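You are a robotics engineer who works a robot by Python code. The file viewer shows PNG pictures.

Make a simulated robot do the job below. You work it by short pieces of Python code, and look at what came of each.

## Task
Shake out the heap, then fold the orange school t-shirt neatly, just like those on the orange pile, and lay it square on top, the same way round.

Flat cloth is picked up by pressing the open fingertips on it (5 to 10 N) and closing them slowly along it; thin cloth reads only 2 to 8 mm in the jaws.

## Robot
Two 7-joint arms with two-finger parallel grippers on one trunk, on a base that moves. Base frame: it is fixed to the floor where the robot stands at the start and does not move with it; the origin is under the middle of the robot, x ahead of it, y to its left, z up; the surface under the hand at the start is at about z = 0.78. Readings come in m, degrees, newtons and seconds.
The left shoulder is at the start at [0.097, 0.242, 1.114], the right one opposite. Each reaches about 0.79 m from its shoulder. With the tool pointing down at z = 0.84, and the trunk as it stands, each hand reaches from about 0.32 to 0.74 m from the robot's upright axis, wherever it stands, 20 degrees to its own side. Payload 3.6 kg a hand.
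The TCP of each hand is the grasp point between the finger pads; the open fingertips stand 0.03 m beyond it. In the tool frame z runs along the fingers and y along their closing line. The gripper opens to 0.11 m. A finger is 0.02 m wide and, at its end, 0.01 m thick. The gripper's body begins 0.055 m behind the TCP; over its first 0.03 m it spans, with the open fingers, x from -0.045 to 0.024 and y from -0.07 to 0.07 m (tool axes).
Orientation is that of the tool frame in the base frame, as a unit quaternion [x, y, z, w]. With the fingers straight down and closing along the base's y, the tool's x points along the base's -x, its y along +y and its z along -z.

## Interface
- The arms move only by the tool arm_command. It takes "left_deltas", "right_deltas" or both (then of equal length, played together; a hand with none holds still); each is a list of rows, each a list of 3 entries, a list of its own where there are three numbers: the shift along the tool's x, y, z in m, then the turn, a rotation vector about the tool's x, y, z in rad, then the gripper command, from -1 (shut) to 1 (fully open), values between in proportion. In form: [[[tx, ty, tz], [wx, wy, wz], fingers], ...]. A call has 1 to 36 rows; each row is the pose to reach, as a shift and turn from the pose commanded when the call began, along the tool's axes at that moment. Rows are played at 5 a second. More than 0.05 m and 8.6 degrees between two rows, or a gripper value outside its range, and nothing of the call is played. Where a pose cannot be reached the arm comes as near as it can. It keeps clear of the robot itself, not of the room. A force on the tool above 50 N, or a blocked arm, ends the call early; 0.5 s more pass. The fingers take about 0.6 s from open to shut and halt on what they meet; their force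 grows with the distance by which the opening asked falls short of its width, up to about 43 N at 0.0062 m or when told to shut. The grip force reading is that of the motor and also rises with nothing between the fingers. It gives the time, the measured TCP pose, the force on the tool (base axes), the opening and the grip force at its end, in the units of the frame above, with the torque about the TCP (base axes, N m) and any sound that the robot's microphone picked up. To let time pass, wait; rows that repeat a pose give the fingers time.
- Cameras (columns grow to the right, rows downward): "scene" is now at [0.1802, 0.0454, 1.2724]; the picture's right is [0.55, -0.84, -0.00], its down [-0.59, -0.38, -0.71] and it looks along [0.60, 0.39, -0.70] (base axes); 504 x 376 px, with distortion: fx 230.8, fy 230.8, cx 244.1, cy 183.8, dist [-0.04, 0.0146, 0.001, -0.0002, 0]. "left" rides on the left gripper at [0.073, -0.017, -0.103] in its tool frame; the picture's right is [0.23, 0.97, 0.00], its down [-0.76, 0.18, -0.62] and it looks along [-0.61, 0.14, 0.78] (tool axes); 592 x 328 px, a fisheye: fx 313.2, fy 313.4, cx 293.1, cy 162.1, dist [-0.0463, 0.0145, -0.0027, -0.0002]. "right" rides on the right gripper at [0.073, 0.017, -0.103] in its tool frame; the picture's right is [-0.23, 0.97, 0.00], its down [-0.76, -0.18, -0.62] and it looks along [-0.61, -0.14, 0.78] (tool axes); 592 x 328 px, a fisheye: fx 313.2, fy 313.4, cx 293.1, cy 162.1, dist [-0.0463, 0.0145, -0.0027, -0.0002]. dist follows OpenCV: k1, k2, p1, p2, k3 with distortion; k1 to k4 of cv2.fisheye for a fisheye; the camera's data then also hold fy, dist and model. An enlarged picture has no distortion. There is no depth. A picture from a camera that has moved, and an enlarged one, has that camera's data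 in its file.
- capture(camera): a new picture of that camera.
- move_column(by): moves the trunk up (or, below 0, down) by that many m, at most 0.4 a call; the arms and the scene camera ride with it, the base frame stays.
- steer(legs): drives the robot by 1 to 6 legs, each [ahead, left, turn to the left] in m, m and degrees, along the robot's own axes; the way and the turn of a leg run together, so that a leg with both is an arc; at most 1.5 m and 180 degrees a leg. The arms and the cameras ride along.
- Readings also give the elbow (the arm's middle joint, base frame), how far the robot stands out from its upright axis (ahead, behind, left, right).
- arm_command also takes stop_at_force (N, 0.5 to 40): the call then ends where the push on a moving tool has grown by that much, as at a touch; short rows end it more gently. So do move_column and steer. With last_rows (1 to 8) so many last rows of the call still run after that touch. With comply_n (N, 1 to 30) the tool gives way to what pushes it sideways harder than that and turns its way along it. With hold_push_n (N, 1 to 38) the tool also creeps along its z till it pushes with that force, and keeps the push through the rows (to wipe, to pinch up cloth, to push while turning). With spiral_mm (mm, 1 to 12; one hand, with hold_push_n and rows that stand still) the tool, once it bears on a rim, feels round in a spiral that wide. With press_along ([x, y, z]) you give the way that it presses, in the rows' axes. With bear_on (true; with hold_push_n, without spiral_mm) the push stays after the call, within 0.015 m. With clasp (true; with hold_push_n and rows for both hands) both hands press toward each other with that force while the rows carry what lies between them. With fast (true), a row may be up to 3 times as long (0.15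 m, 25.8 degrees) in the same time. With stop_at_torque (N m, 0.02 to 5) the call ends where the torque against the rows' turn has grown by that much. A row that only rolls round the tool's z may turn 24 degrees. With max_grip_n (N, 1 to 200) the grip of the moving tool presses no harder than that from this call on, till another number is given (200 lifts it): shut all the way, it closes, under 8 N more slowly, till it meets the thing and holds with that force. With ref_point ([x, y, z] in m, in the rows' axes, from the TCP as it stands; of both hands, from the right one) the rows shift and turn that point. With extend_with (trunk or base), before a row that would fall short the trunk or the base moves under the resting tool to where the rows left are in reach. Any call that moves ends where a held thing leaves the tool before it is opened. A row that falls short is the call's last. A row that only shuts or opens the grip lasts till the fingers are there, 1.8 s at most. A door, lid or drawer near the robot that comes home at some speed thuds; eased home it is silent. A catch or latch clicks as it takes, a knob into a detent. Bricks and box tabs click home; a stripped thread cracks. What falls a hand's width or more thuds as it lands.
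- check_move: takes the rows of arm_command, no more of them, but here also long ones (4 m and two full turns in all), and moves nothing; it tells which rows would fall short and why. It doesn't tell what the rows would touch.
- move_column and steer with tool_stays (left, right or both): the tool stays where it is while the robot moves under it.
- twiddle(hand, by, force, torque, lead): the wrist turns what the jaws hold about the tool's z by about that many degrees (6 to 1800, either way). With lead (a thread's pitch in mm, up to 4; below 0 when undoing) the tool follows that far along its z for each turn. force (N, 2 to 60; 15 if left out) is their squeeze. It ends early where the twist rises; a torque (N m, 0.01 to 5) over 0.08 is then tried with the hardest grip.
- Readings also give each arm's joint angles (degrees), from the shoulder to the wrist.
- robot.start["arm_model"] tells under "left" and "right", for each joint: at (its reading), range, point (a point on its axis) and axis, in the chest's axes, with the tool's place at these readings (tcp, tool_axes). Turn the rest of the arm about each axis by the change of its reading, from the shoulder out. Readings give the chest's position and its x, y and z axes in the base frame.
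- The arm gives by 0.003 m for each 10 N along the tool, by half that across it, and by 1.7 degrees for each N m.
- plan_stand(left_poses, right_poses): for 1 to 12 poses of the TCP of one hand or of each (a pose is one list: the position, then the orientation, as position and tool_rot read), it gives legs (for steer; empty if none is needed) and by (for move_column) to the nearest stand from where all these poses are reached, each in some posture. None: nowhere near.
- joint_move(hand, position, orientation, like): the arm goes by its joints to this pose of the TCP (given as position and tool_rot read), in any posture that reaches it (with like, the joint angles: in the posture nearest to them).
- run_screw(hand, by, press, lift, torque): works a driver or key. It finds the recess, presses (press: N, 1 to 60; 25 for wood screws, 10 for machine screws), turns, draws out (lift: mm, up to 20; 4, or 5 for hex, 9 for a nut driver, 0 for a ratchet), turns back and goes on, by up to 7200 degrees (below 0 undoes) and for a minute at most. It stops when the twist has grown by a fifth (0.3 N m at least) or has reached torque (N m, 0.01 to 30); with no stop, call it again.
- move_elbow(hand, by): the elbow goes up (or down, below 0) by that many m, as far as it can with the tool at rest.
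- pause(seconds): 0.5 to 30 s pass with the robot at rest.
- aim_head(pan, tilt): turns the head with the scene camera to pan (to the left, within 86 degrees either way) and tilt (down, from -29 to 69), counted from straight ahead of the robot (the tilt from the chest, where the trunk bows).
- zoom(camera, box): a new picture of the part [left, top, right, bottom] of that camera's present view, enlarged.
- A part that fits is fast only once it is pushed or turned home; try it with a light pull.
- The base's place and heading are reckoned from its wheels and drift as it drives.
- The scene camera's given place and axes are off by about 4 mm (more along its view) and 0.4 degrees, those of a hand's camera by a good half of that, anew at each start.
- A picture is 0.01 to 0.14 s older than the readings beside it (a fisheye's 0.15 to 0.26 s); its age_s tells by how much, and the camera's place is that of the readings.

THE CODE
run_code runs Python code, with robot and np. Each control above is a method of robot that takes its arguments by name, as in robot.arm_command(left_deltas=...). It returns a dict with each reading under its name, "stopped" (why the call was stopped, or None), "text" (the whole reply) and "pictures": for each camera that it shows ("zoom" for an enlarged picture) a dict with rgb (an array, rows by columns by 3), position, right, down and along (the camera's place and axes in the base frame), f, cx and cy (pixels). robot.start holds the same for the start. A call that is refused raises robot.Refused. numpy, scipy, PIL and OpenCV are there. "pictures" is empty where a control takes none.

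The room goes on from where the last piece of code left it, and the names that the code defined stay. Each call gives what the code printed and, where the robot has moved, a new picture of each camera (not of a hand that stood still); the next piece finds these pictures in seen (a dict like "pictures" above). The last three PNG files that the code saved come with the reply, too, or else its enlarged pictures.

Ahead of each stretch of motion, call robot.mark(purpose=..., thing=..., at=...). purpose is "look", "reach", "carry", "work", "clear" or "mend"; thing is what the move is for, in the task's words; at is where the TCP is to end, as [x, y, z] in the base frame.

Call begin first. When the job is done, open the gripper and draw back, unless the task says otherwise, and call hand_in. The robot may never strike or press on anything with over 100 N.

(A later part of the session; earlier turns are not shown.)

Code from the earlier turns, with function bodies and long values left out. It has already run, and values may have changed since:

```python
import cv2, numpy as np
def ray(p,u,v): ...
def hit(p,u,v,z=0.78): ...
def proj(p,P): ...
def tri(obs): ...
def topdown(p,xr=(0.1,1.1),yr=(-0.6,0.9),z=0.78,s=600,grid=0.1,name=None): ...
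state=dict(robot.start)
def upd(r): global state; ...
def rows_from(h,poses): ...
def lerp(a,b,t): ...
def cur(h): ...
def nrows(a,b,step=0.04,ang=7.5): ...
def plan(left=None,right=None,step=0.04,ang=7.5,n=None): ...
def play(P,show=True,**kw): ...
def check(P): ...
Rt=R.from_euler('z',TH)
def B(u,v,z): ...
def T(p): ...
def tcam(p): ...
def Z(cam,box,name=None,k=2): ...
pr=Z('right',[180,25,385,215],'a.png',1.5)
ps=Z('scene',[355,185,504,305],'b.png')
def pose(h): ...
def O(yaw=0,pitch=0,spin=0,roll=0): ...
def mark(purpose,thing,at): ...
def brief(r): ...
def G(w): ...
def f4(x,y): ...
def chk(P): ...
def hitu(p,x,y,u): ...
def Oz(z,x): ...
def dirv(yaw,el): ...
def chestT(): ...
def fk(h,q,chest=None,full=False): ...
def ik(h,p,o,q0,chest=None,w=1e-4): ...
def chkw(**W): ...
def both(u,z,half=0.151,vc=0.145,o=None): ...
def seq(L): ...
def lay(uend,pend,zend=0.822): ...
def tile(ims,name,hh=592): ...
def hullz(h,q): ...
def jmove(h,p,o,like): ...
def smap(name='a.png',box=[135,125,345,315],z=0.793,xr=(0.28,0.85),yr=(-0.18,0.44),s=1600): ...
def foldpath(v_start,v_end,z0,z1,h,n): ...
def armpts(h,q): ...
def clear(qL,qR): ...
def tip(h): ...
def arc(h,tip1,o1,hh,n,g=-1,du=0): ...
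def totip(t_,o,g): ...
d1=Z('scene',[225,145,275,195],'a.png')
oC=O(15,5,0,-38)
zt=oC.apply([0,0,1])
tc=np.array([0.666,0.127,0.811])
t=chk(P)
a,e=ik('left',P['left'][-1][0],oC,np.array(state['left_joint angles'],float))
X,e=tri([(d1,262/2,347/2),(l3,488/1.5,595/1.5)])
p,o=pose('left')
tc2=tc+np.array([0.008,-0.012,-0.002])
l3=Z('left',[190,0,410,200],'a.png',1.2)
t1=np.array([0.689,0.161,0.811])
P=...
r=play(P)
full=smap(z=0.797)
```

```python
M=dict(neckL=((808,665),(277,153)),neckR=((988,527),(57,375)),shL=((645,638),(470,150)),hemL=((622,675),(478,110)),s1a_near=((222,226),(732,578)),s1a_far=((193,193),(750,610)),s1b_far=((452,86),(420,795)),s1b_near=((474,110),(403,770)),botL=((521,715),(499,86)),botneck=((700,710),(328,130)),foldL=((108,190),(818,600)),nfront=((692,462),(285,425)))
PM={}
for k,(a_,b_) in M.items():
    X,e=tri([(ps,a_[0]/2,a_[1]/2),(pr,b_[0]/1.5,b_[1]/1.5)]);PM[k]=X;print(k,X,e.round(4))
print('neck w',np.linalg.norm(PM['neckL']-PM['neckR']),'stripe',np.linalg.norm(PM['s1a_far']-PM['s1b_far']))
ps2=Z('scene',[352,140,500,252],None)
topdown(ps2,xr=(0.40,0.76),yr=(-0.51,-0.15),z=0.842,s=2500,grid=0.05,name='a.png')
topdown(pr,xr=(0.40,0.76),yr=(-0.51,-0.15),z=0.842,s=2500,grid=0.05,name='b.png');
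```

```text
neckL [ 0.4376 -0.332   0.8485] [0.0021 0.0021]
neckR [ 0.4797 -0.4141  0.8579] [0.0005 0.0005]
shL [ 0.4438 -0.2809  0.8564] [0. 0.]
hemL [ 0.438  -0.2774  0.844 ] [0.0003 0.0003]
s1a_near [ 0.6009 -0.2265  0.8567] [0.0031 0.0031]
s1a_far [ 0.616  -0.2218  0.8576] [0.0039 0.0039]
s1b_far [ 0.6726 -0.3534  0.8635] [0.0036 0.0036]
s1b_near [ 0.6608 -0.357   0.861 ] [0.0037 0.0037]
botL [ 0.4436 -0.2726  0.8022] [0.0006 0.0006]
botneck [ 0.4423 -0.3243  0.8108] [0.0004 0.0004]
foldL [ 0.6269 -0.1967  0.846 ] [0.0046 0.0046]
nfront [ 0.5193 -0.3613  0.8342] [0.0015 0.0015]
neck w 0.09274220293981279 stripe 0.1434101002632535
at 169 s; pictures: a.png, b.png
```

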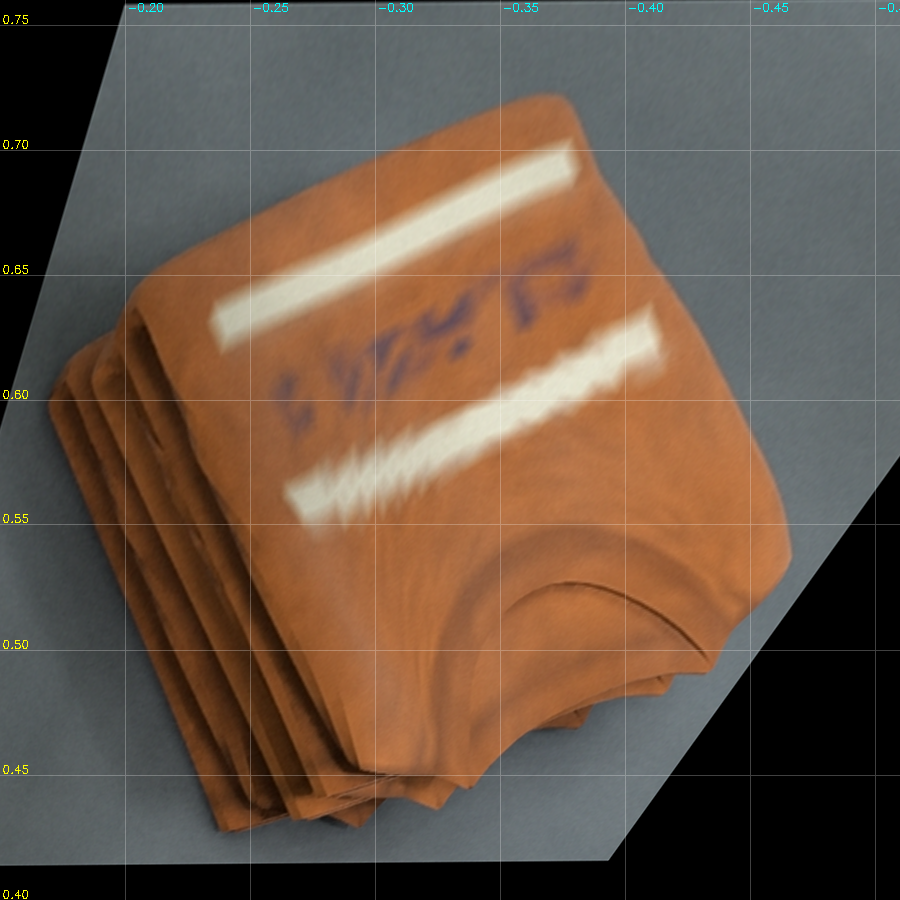

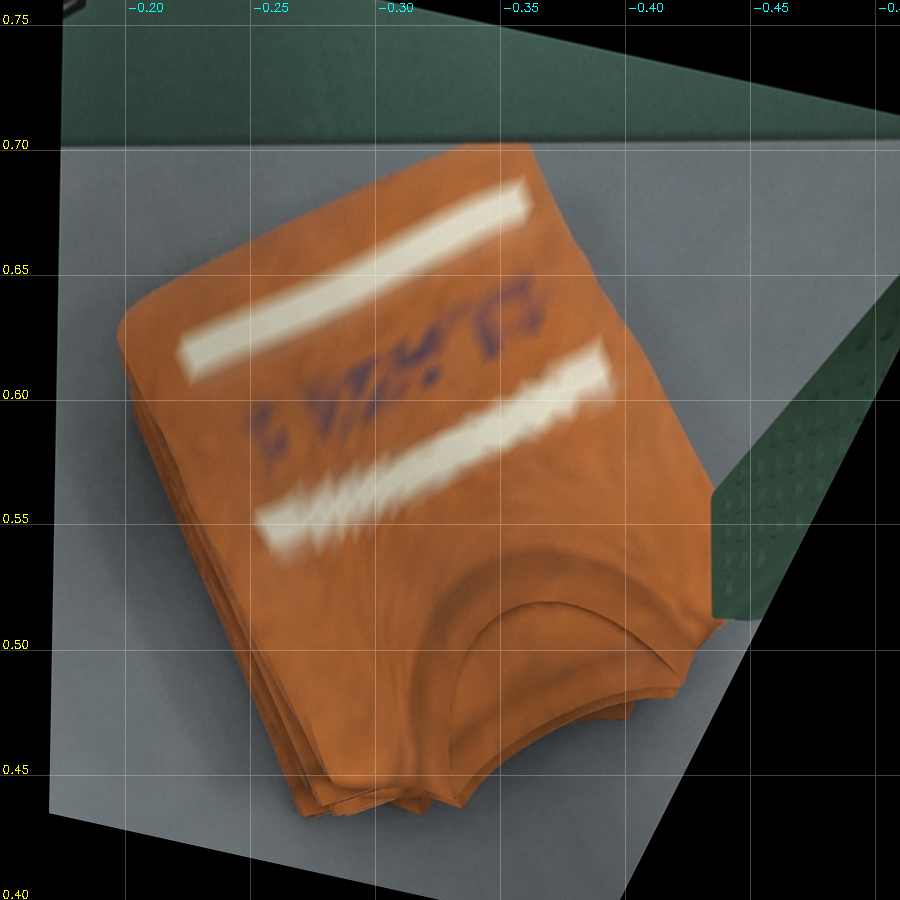

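```python
def OL(pit,lean=12,yaw=0): return O(yaw,pit,90,-lean)
def OR(pit,lean=12,yaw=0): return O(yaw,pit,-90,lean)
def bpose(p,o): return [float(x) for x in B(*p)]+[float(x) for x in (Rt*o).as_quat()]
cp,cr=chestT();print(cp,T(np.r_[state['robot x, y, heading'][:2],0]))
for db in (-0.10,-0.15,-0.20):
    ch=(cp+[db,0,0],cr)
    for u in (0.29,0.343):
        Lp=totip([u,0.168,0.785],OL(80),0);Rp=totip([u,0.05,0.785],OR(80),0)
        a,e=ik('left',Lp[0],Lp[1],np.array([20,30,-50,120,60,-90,0.]),ch);b,e2=ik('right',Rp[0],Rp[1],np.array([20,30,-50,120,60,-90,0.]),ch)
        print(db,u,np.round(a),round(e,4),np.round(b),round(e2,4),fk('left',a,ch,True)[2][[3,5]].round(2).tolist())
Ls=[totip([u,0.168,z],OL(80),0) for u,z in((0.29,0.785),(0.343,0.785),(0.33,0.92))];Rs=[totip([u,0.05,z],OR(80),0) for u,z in((0.29,0.785),(0.343,0.785),(0.33,0.92))]
r_=robot.plan_stand(left_poses=[bpose(p,o) for p,o,_ in Ls],right_poses=[bpose(p,o) for p,o,_ in Rs]);print(r_['text'] if r_ else r_)
for pit in (-35,-25,-15):
    Lp=totip([0.57,0.168,0.82],OL(pit),0);Rp=totip([0.57,0.05,0.82],OR(pit),0)
    print(pit,chkw(left=[Lp],right=[Rp])[:400])
```

```text
[0.1203 0.1065 1.1184] [0.0438 0.1063 0.    ]
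-0.1 0.29 [ 11.  34. -81. 126. -51. -84.  20.] 0.0 [ 11.  33. -81. 126. -50. -85.  21.] 0.0 [[0.04, 0.5, 0.84], [0.08, 0.21, 0.82]]
-0.1 0.343 [ 12.  32. -70. 124. -47. -73.  13.] 0.0 [ 11.  31. -70. 124. -48. -74.  13.] 0.0 [[0.04, 0.49, 0.83], [0.13, 0.21, 0.82]]
-0.15 0.29 [ 11.  32. -70. 124. -48. -73.  13.] 0.0 [ 12.  31. -72. 124. -47. -76.  15.] 0.0 [[-0.01, 0.49, 0.83], [0.08, 0.21, 0.82]]
-0.15 0.343 [ 13.  28. -61. 120. -44. -64.   6.] 0.0 [ 16.  29. -65. 120. -42. -69.  10.] 0.0 [[0.0, 0.47, 0.83], [0.13, 0.21, 0.82]]
-0.2 0.29 [ 13.  28. -62. 120. -44. -64.   7.] 0.0 [ 16.  29. -66. 120. -42. -69.  11.] 0.0 [[-0.05, 0.47, 0.83], [0.08, 0.21, 0.82]]
-0.2 0.343 [ 19.  26. -58. 114. -39. -59.   4.] 0.0 [ 22.  28. -63. 114. -37. -65.   9.] 0.0 [[-0.02, 0.46, 0.83], [0.13, 0.21, 0.82]]
legs: [[-0.15, 0.0, 0.0]]
by: 0.1
-35 every row is in reach
-25 every row is in reach
-15 every row is in reach
at 169 s; pictures: scene
```

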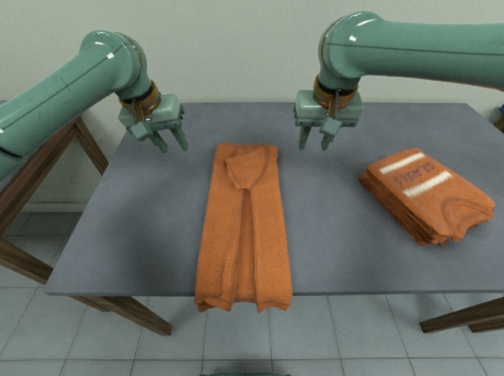

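```python
mark('reach','orange t-shirt, hem',[0.315,0.173,0.795])
r=upd(robot.steer(legs=[[-0.19,0.0,0.0]])); print(r['robot x, y, heading'],r['stopped']); brief(r)
def hemplan(pit):
    WL=[([0.34,0.25,0.90],O(0,40,55,-12),G(0.07)),totip([0.30,0.168,0.80],OL(pit),G(0.075))]
    WR=[([0.34,-0.03,0.90],O(0,40,-55,12),G(0.07)),totip([0.30,0.050,0.80],OR(pit),G(0.075))]
    return WL,WR
for pit in (70,62):
    WL,WR=hemplan(pit)
    WL+=[totip([0.30,0.168,0.778],OL(pit),0),totip([0.355,0.168,0.778],OL(pit),0)];WR+=[totip([0.30,0.05,0.778],OR(pit),0),totip([0.355,0.05,0.778],OR(pit),0)]
    P=plan(left=WL,right=WR,ang=8);print(pit,len(P['left']),chk(P)[:700])
```

```text
[-0.1706, 0.0451, 21.4] None
t=170.4 stop=None
 left p=[0.4468 0.2725 0.9301] F=[-0.1 -0.1  0.2] open=0.0400 gf=0.1 q=[  83   34  -61   90  110 -114   86]
 right p=[ 0.4274 -0.0419  0.9509] F=[-0.1  0.   0. ] open=0.0383 gf=0.0 q=[ 115   32 -103   94  119  -93   90]
70 19 every row is in reach
62 18 every row is in reach
at 170 s; pictures: scene, right, left
```

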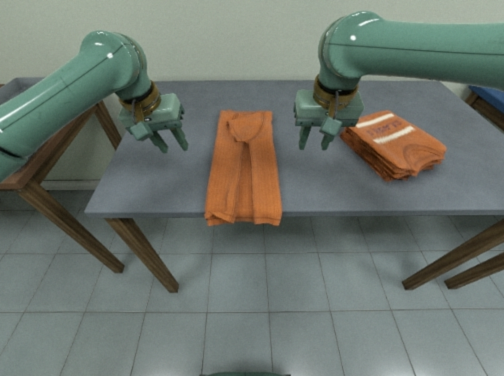

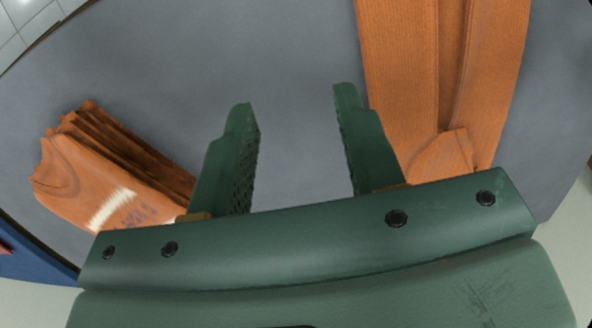

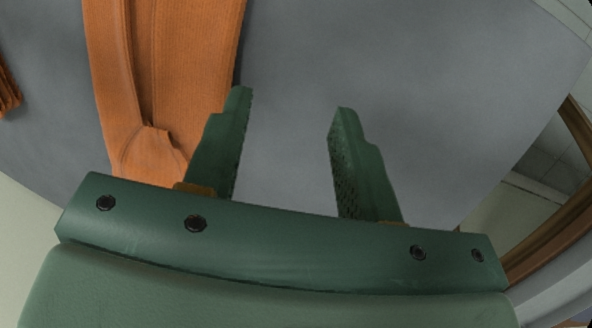

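```python
e1=Z('scene',[198,195,290,240],'a.png')
print(hit(e1,*proj(e1,[0.35,0.25,0.783])[0],0.783), [hit(tcam(seen['scene']),x,y,0.783) for x,y in((120,212.5),(350,212))])
WL=[([0.30,0.23,0.895],O(0,42,58,-12),G(0.07)),totip([0.285,0.168,0.785],OL(70),G(0.075))]
WR=[([0.30,-0.01,0.895],O(0,42,-58,12),G(0.07)),totip([0.285,0.050,0.785],OR(70),G(0.075))]
P=plan(left=WL,right=WR,ang=8);t=chk(P);print(len(P['left']),t[:700])
if 'every row' in t:
    r=play(P)
    l3=Z('left',[100,0,420,220],'b.png',1.5)
    c3=Z('right',[170,0,490,220],'c.png',1.5)
```

```text
[0.35  0.25  0.783] [array([0.3515, 0.4172, 0.783 ]), array([ 0.3574, -0.1562,  0.783 ])]
15 every row is in reach
t=174.5 stop=None
 left p=[0.2586 0.1751 0.7942] F=[-0.1  0.   0.2] open=0.0760 gf=0.1 q=[  55   33 -105  128   -4 -107   42]
 right p=[0.2582 0.0445 0.795 ] F=[ 0.3 -0.6 -0.1] open=0.0734 gf=0.0 q=[  80   19 -132  127   25 -132   80]
at 175 s; pictures: scene, right, left, a.png, b.png, c.png
```

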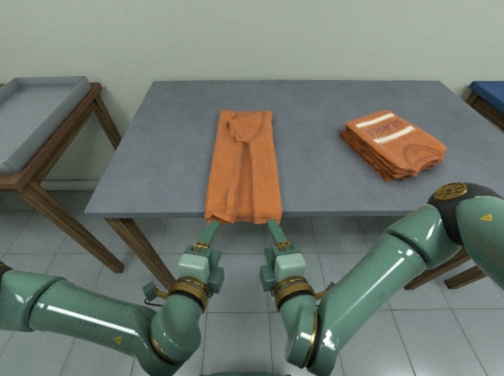

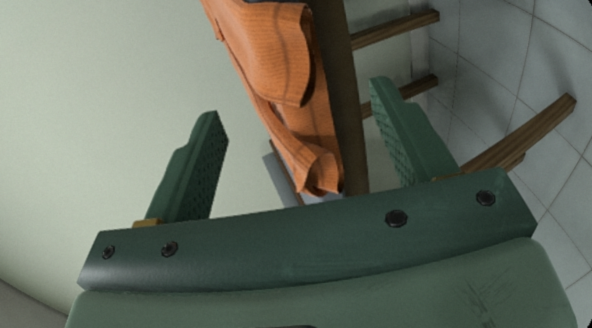

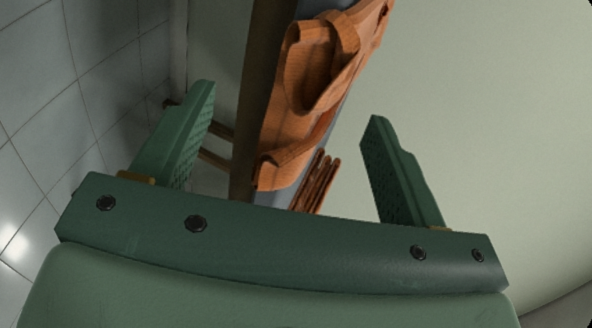

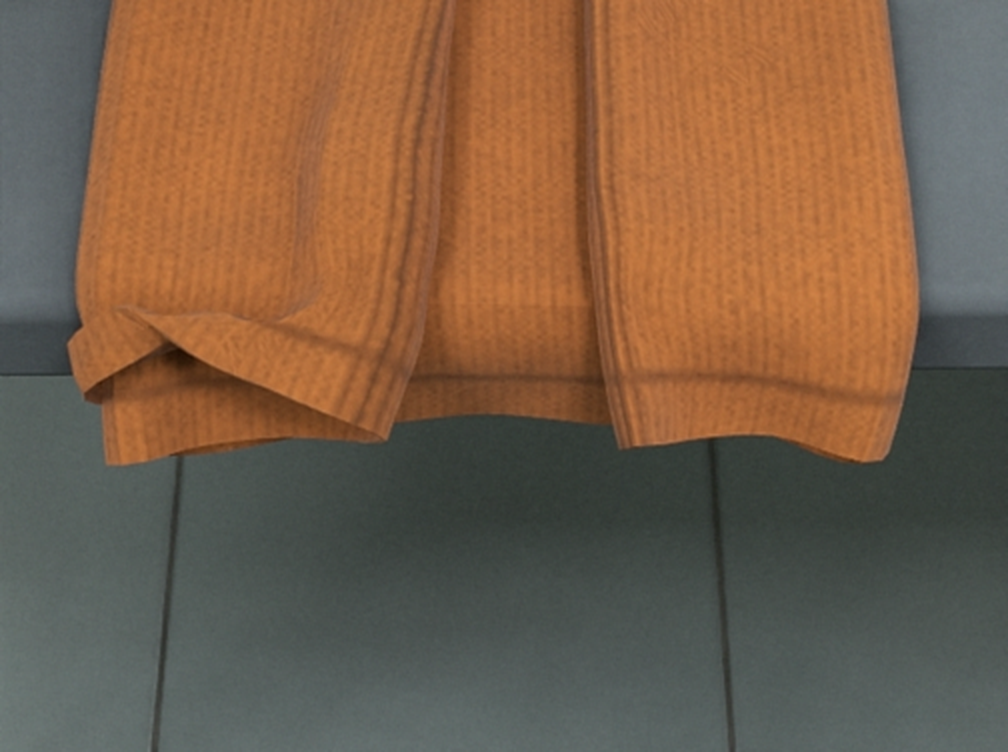

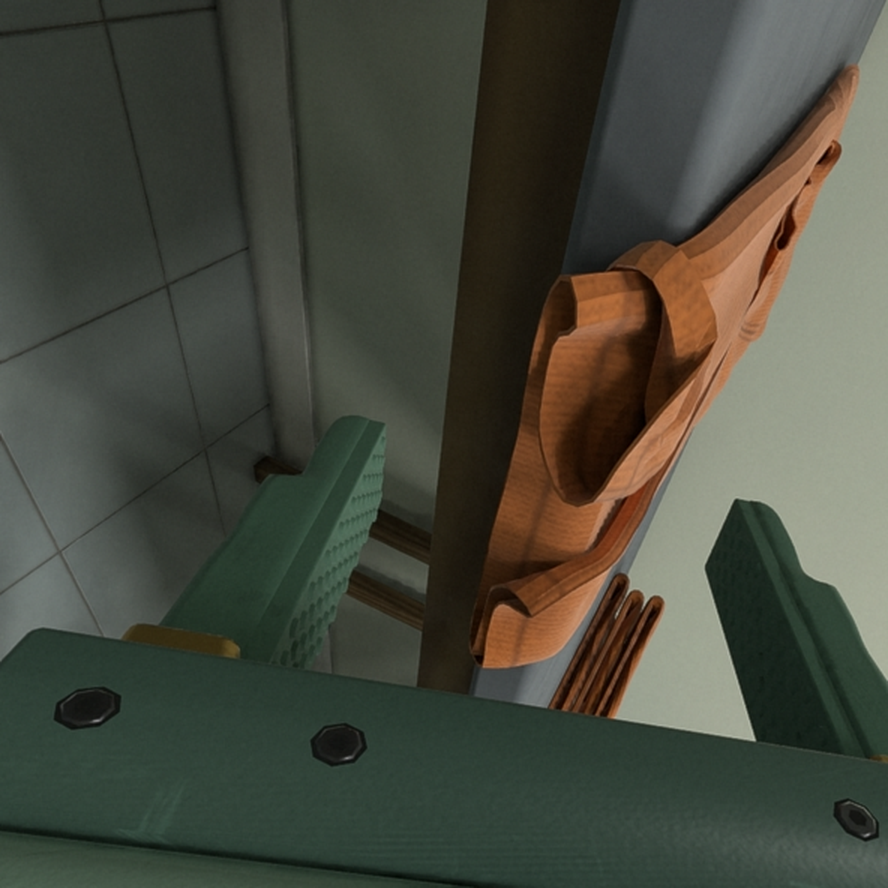

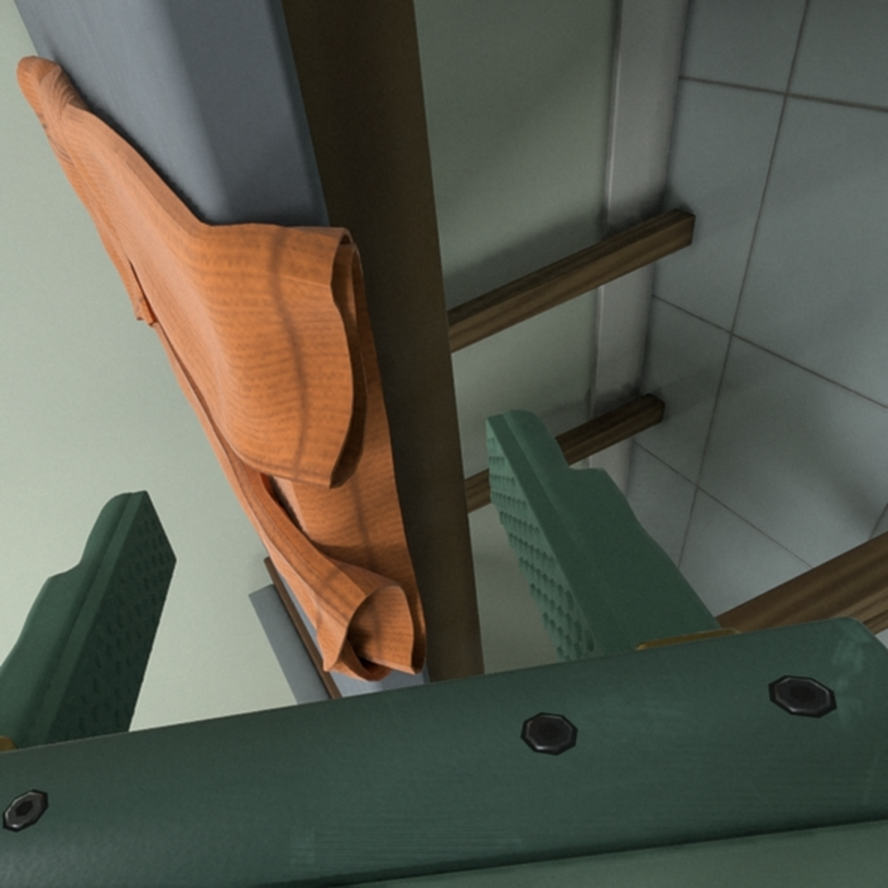

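```python
print('L outer corner',tri([(e1,108/2,464/2),(l3,562/1.5,277/1.5),(c3,423/1.5,675/1.5)]))
print('L flap inner',tri([(e1,385/2,440/2),(l3,575/1.5,505/1.5),(c3,385/1.5,587/1.5)]))
print('R flap inner',tri([(e1,623/2,449/2),(l3,500/1.5,590/1.5),(c3,335/1.5,487/1.5)]))
print('R outer corner',tri([(e1,880/2,461/2),(l3,480/1.5,667/1.5),(c3,345/1.5,230/1.5)]))
print('curl',tri([(e1,122/2,308/2),(l3,715/1.5,340/1.5)]))
print('shoulder L',tri([(l3,850/1.5,66/1.5),(full,*proj(full,[0.785,0.197,0.797])[0])]))
# lowest hem edge in the middle: ray from the left cam, meet the scene ray
for x,y in((530,380),(510,470),(490,550)):
    best=min(((tri([(l3,x/1.5,y/1.5),(e1,xs/2,ys/2)])) for xs,ys in((200,452),(260,443),(330,437),(400,424),(480,415),(560,418),(620,426))),key=lambda a:a[1][0]);print(best)
# table rim
for cam,x,y in((l3,700,200),(l3,590,170),(c3,180,130),(c3,305,130)):
    print(hitu(cam,x/1.5,y/1.5,0.353))
```

```text
L outer corner (array([0.326 , 0.1968, 0.7592]), array([0.0042, 0.0034, 0.0062]))
L flap inner (array([0.3257, 0.1334, 0.7728]), array([0.0033, 0.0092, 0.0113]))
R flap inner (array([0.3265, 0.0825, 0.7684]), array([0.0034, 0.0031, 0.0025]))
R outer corner (array([0.3324, 0.0198, 0.7567]), array([0.0026, 0.0064, 0.0072]))
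curl (array([0.344 , 0.1894, 0.801 ]), array([0.0022, 0.0022]))
shoulder L (array([0.7912, 0.1939, 0.7898]), array([0.0045, 0.0045]))
(array([0.3353, 0.1622, 0.7581]), array([0.0021, 0.0021]))
(array([0.3491, 0.1139, 0.7519]), array([0.0006, 0.0006]))
(array([0.3436, 0.0803, 0.7537]), array([0.0011, 0.0011]))
[0.353  0.2125 0.7831]
[0.353  0.2094 0.7548]
[ 0.353  -0.0064  0.776 ]
[0.353  0.0028 0.7471]
at 175 s; pictures: none, as the robot has not moved
```

```python
def low(h,u,v,z,o,w):
    # pose that puts the pad-side tip corner of the lower finger at (u,v,z)
    y=o.apply([0,1,0]); s_=1 if y[2]>0 else -1
    return totip(np.array([u,v,z])+s_*y*w/2,o,G(w) if w>0.004 else -1)
vL,vR=0.168,0.049
K=[(0.30,0.741,0.075),(0.345,0.741,0.075),(0.345,0.756,0.07),(0.339,0.771,0.06),(0.335,0.785,0.05),(0.345,0.787,0.045)]
P=plan(left=[low('left',u,vL,z,OL(84),w) for u,z,w in K],right=[low('right',u,vR,z,OR(84),w) for u,z,w in K],step=[0.02,0.015,0.008,0.008,0.008,0.008],ang=6)
t=chk(P);print(len(P['left']),t[:700])
if 'every row' in t:
    r=play(P,stop_at_force=8)
    l3=Z('left',[170,0,420,220],'b.png',1.5)
    c3=Z('right',[170,0,420,220],'c.png',1.5)
    e2=Z('scene',[198,195,290,240],'a.png')
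```

```text
14 every row is in reach
t=179.3 stop=None
 left p=[0.3179 0.1745 0.8132] F=[-0.2 -0.  -0.1] open=0.0448 gf=0.0 q=[  61   32 -108  118  -14 -102   47]
 right p=[0.3179 0.0427 0.812 ] F=[ 0.1 -0.7  0. ] open=0.0452 gf=0.0 q=[  79   22 -129  117    7 -122   72]
at 179 s; pictures: scene, right, left, b.png, c.png, a.png
```

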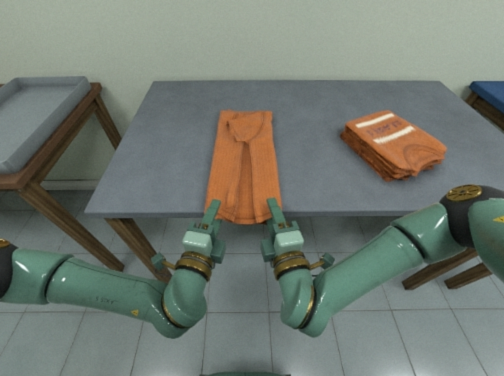

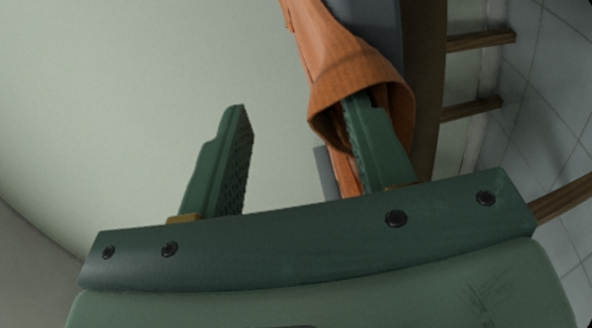

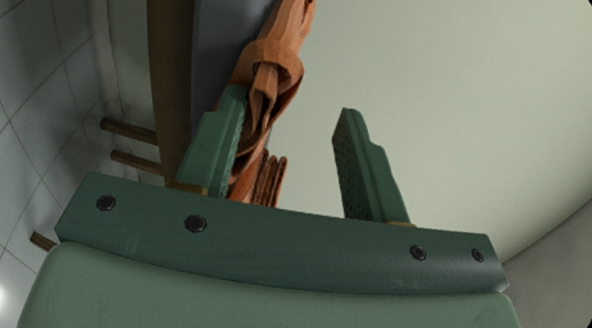

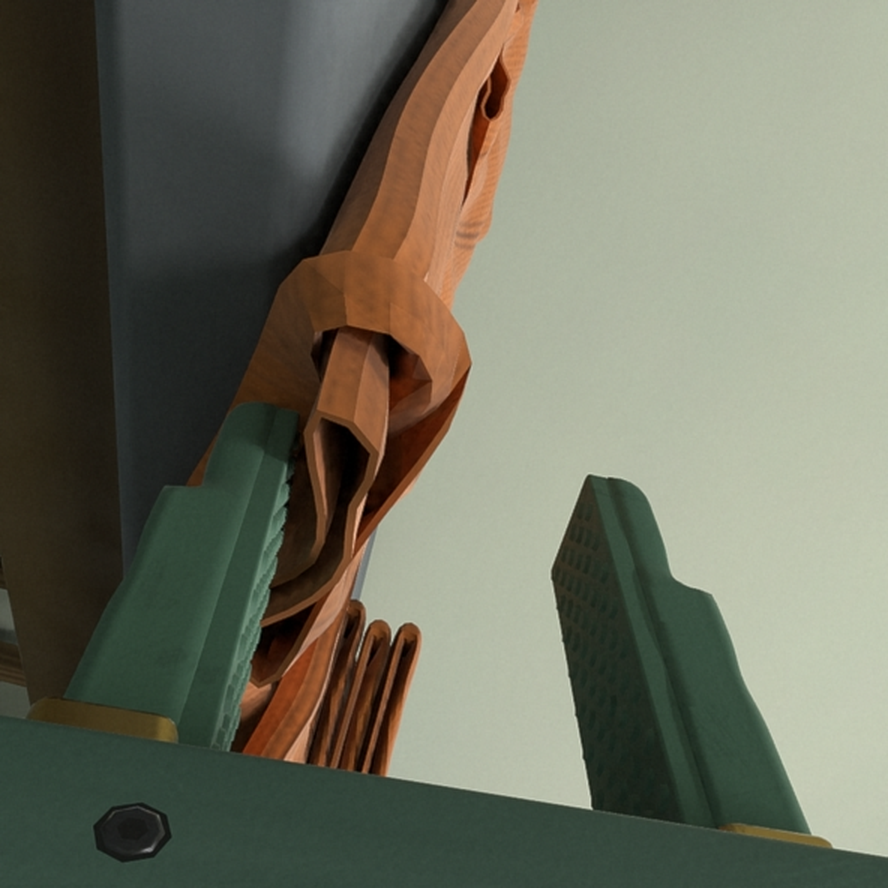

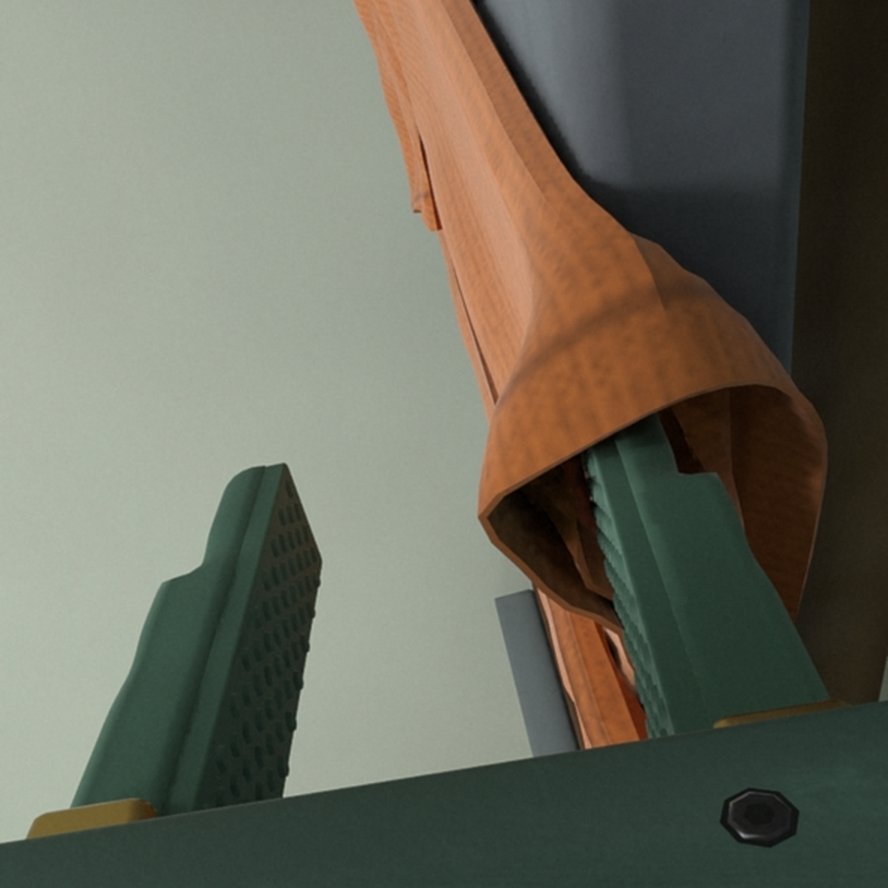

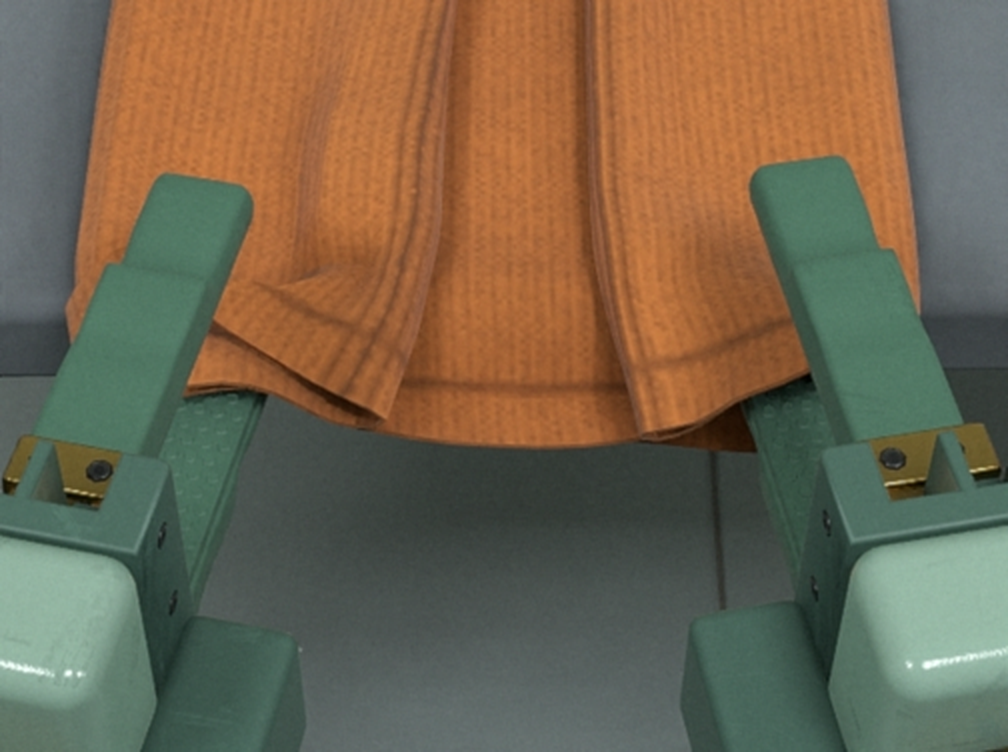

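```python
def uz(obs):
    A=[];b=[]
    for p,x,y in obs:
        d=ray(p,x,y);o=p['position'];n=np.array([-d[2],d[0]]);n/=np.linalg.norm(n);A.append(n);b.append(n@o[[0,2]])
    return np.linalg.lstsq(np.array(A),np.array(b),rcond=None)[0]
print('lower edge R',uz([(e2,960/2,368/2),(c3,798/1.5,250/1.5)]),'L',uz([(e2,30/2,377/2),(l3,112/1.5,300/1.5)]))
print('top rim R',uz([(e2,960/2,316/2),(c3,622/1.5,100/1.5)]),'L',uz([(e2,30/2,322/2),(l3,300/1.5,100/1.5)]))
print('bottom layer R',uz([(e2,745/2,451/2),(c3,803/1.5,600/1.5)]),tri([(e2,750/2,451/2),(c3,803/1.5,600/1.5)]))
print(tip('left'),tip('right'))
for h,f in (('left',e2),('right',e2)):
    p,o=pose(h); 
    for sx in(-.01,.01):
        y=o.apply([0,1,0]); s_=1 if y[2]>0 else -1
        print(h,proj(f,p+o.apply([sx,s_*0.0325,0.03]))*2)
```

```text
lower edge R [0.3695 0.7406] L [0.3567 0.7546]
top rim R [0.3661 0.7688] L [0.3552 0.7806]
bottom layer R [0.3431 0.746 ] (array([0.3222, 0.0565, 0.7649]), array([0.0093, 0.0093]))
[0.3471 0.1683 0.8102] [0.347  0.0491 0.8089]
left [[258.4669 186.6968]]
left [[165.8594 171.4474]]
right [[741.7659 193.6461]]
right [[834.6351 179.0004]]
at 179 s; pictures: none, as the robot has not moved
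```

```python
mark('mend','orange t-shirt, hem: get under all layers',[0.32,0.19,0.80])
K=[(0.312,0.783,0.05,0.0),(0.305,0.755,0.065,0.5),(0.312,0.733,0.078,1),(0.351,0.733,0.078,1)]
P=plan(left=[low('left',u,vL+0.018*f,z,OL(84),w) for u,z,w,f in K],right=[low('right',u,vR-0.018*f,z,OR(84),w) for u,z,w,f in K],step=[0.015,0.02,0.02,0.015],ang=6)
t=chk(P);print(len(P['left']),t[:700])
if 'every row' in t:
    r=play(P)
    l3=Z('left',[170,0,420,220],'b.png',1.5)
    c3=Z('right',[170,0,420,220],'c.png',1.5)
    e2=Z('scene',[198,195,290,240],'a.png')
```

```text
9 every row is in reach
t=181.6 stop=None
 left p=[0.3256 0.1922 0.7743] F=[-0.1  0.4  0.1] open=0.0781 gf=0.1 q=[  61   32 -112  110  -19  -99   52]
 right p=[0.3257 0.0243 0.7747] F=[-0.  -0.6  0. ] open=0.0781 gf=0.0 q=[  76   23 -131  110    1 -117   73]
at 182 s; pictures: scene, right, left, b.png, c.png, a.png
```

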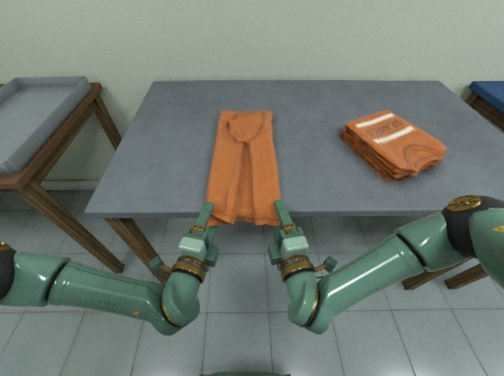

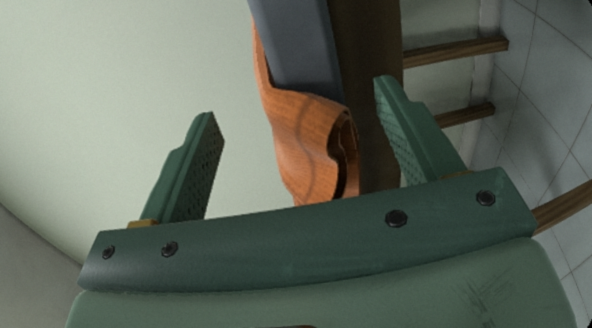

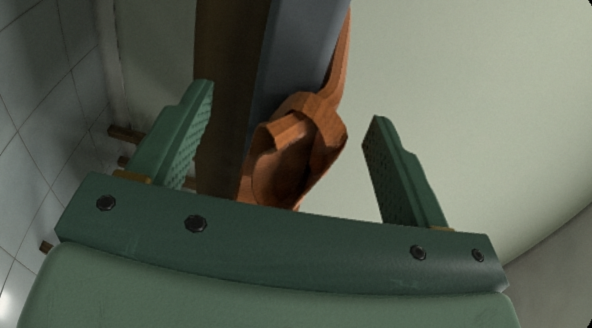

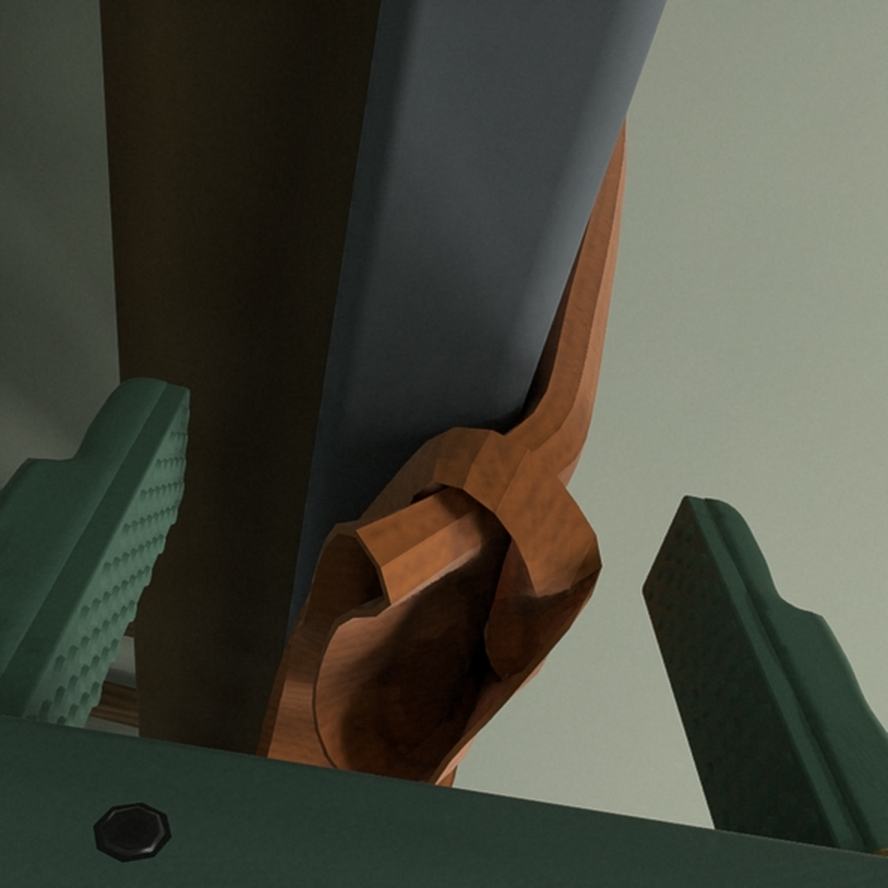

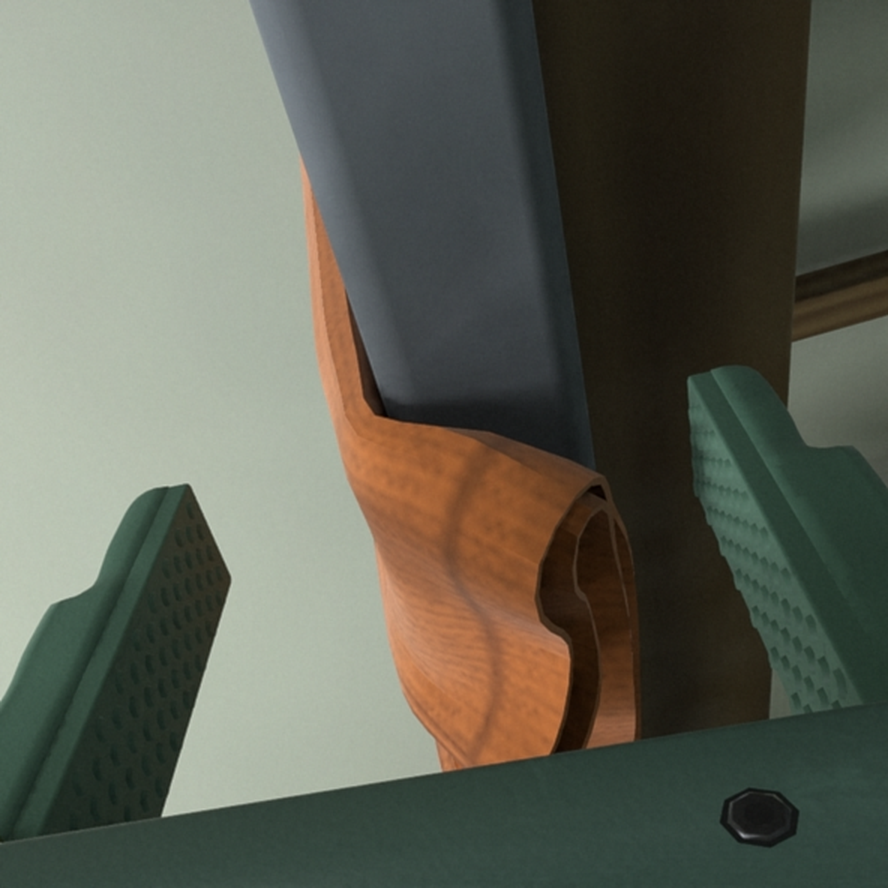

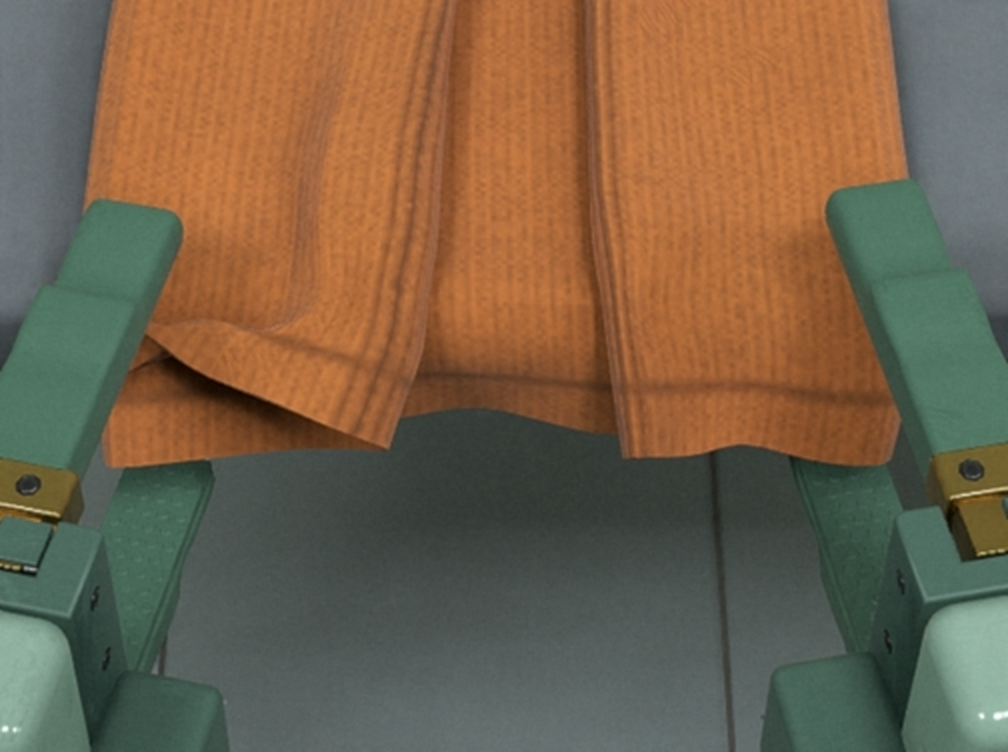

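```python
K=[(0.351,0.752,0.07,1),(0.351,0.770,0.058,1),(0.351,0.785,0.045,0.8)]
P=plan(left=[low('left',u,vL+0.018*f,z,OL(84),w) for u,z,w,f in K],right=[low('right',u,vR-0.018*f,z,OR(84),w) for u,z,w,f in K],step=0.005,ang=6)
r=play(P,stop_at_force=5)
l3=Z('left',[170,0,420,220],'b.png',1.5)
c3=Z('right',[170,0,420,220],'c.png',1.5)
e2=Z('scene',[198,195,290,240],'a.png')
```

```text
t=183.9 stop=None
 left p=[0.3249 0.1889 0.8109] F=[-0.3  0.3  0.1] open=0.0452 gf=0.0 q=[  62   34 -109  118  -16 -100   48]
 right p=[0.324  0.028  0.8103] F=[ 0.1 -0.8 -0.2] open=0.0452 gf=0.1 q=[  79   25 -129  117    4 -119   70]
at 184 s; pictures: scene, right, left, b.png, c.png, a.png
```

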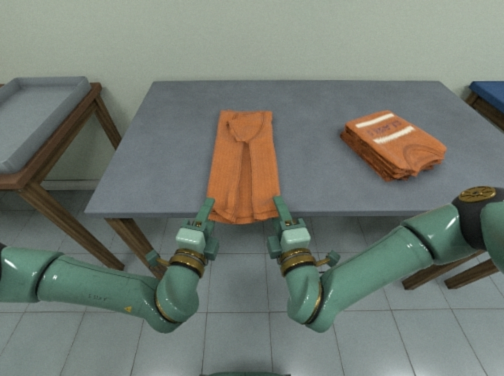

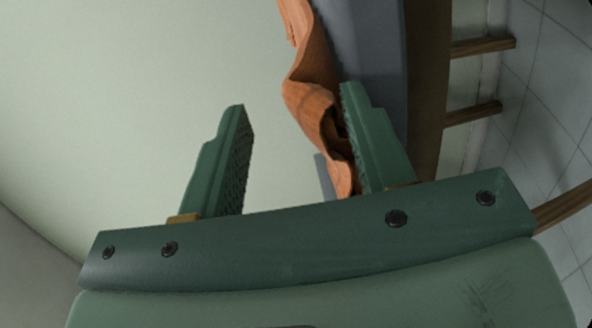

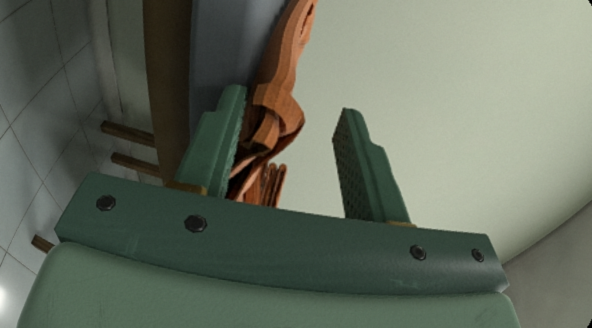

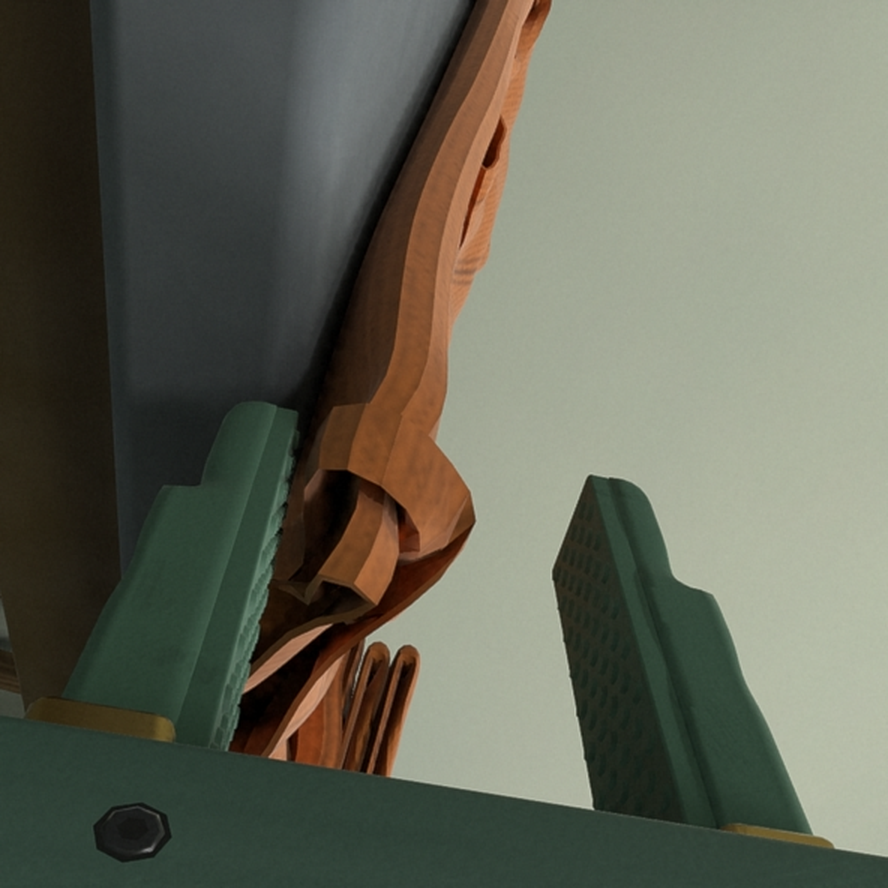

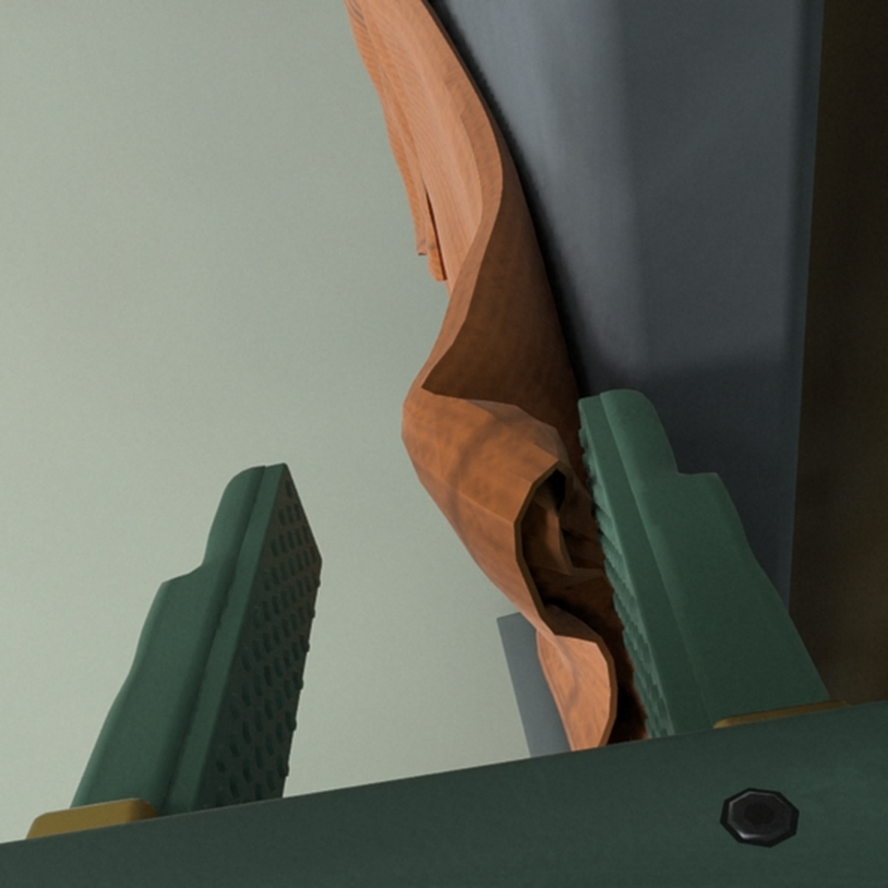

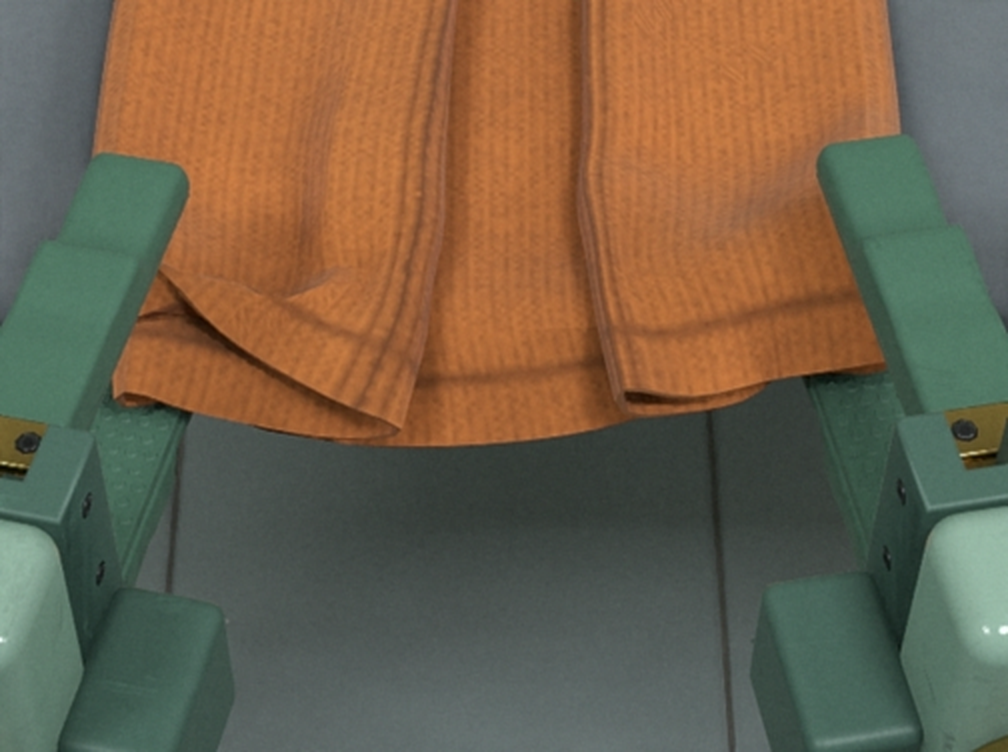

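```python
K=[(0.352,0.787,0.032),(0.352,0.788,0.018),(0.352,0.790,0.003)]
P=plan(left=[low('left',u,0.180,z,OL(84),w) for u,z,w in K],right=[low('right',u,0.037,z,OR(84),w) for u,z,w in K],step=0.02,ang=6)
r=play(P)
l3=Z('left',[170,0,420,220],'b.png',1.3)
c3=Z('right',[170,0,420,220],'c.png',1.3)
e2=Z('scene',[198,195,290,240],'a.png')
```

```text
t=185.1 stop=None
 left p=[0.3228 0.1859 0.794 ] F=[-0.1 -0.1  0.3] open=0.0047 gf=42.5 q=[  62   32 -110  115  -17 -100   50]
 right p=[0.3239 0.0316 0.795 ] F=[ 0.3 -1.   0.1] open=0.0049 gf=28.7 q=[  77   24 -129  114    3 -119   71]
at 185 s; pictures: scene, right, left, b.png, c.png, a.png
```

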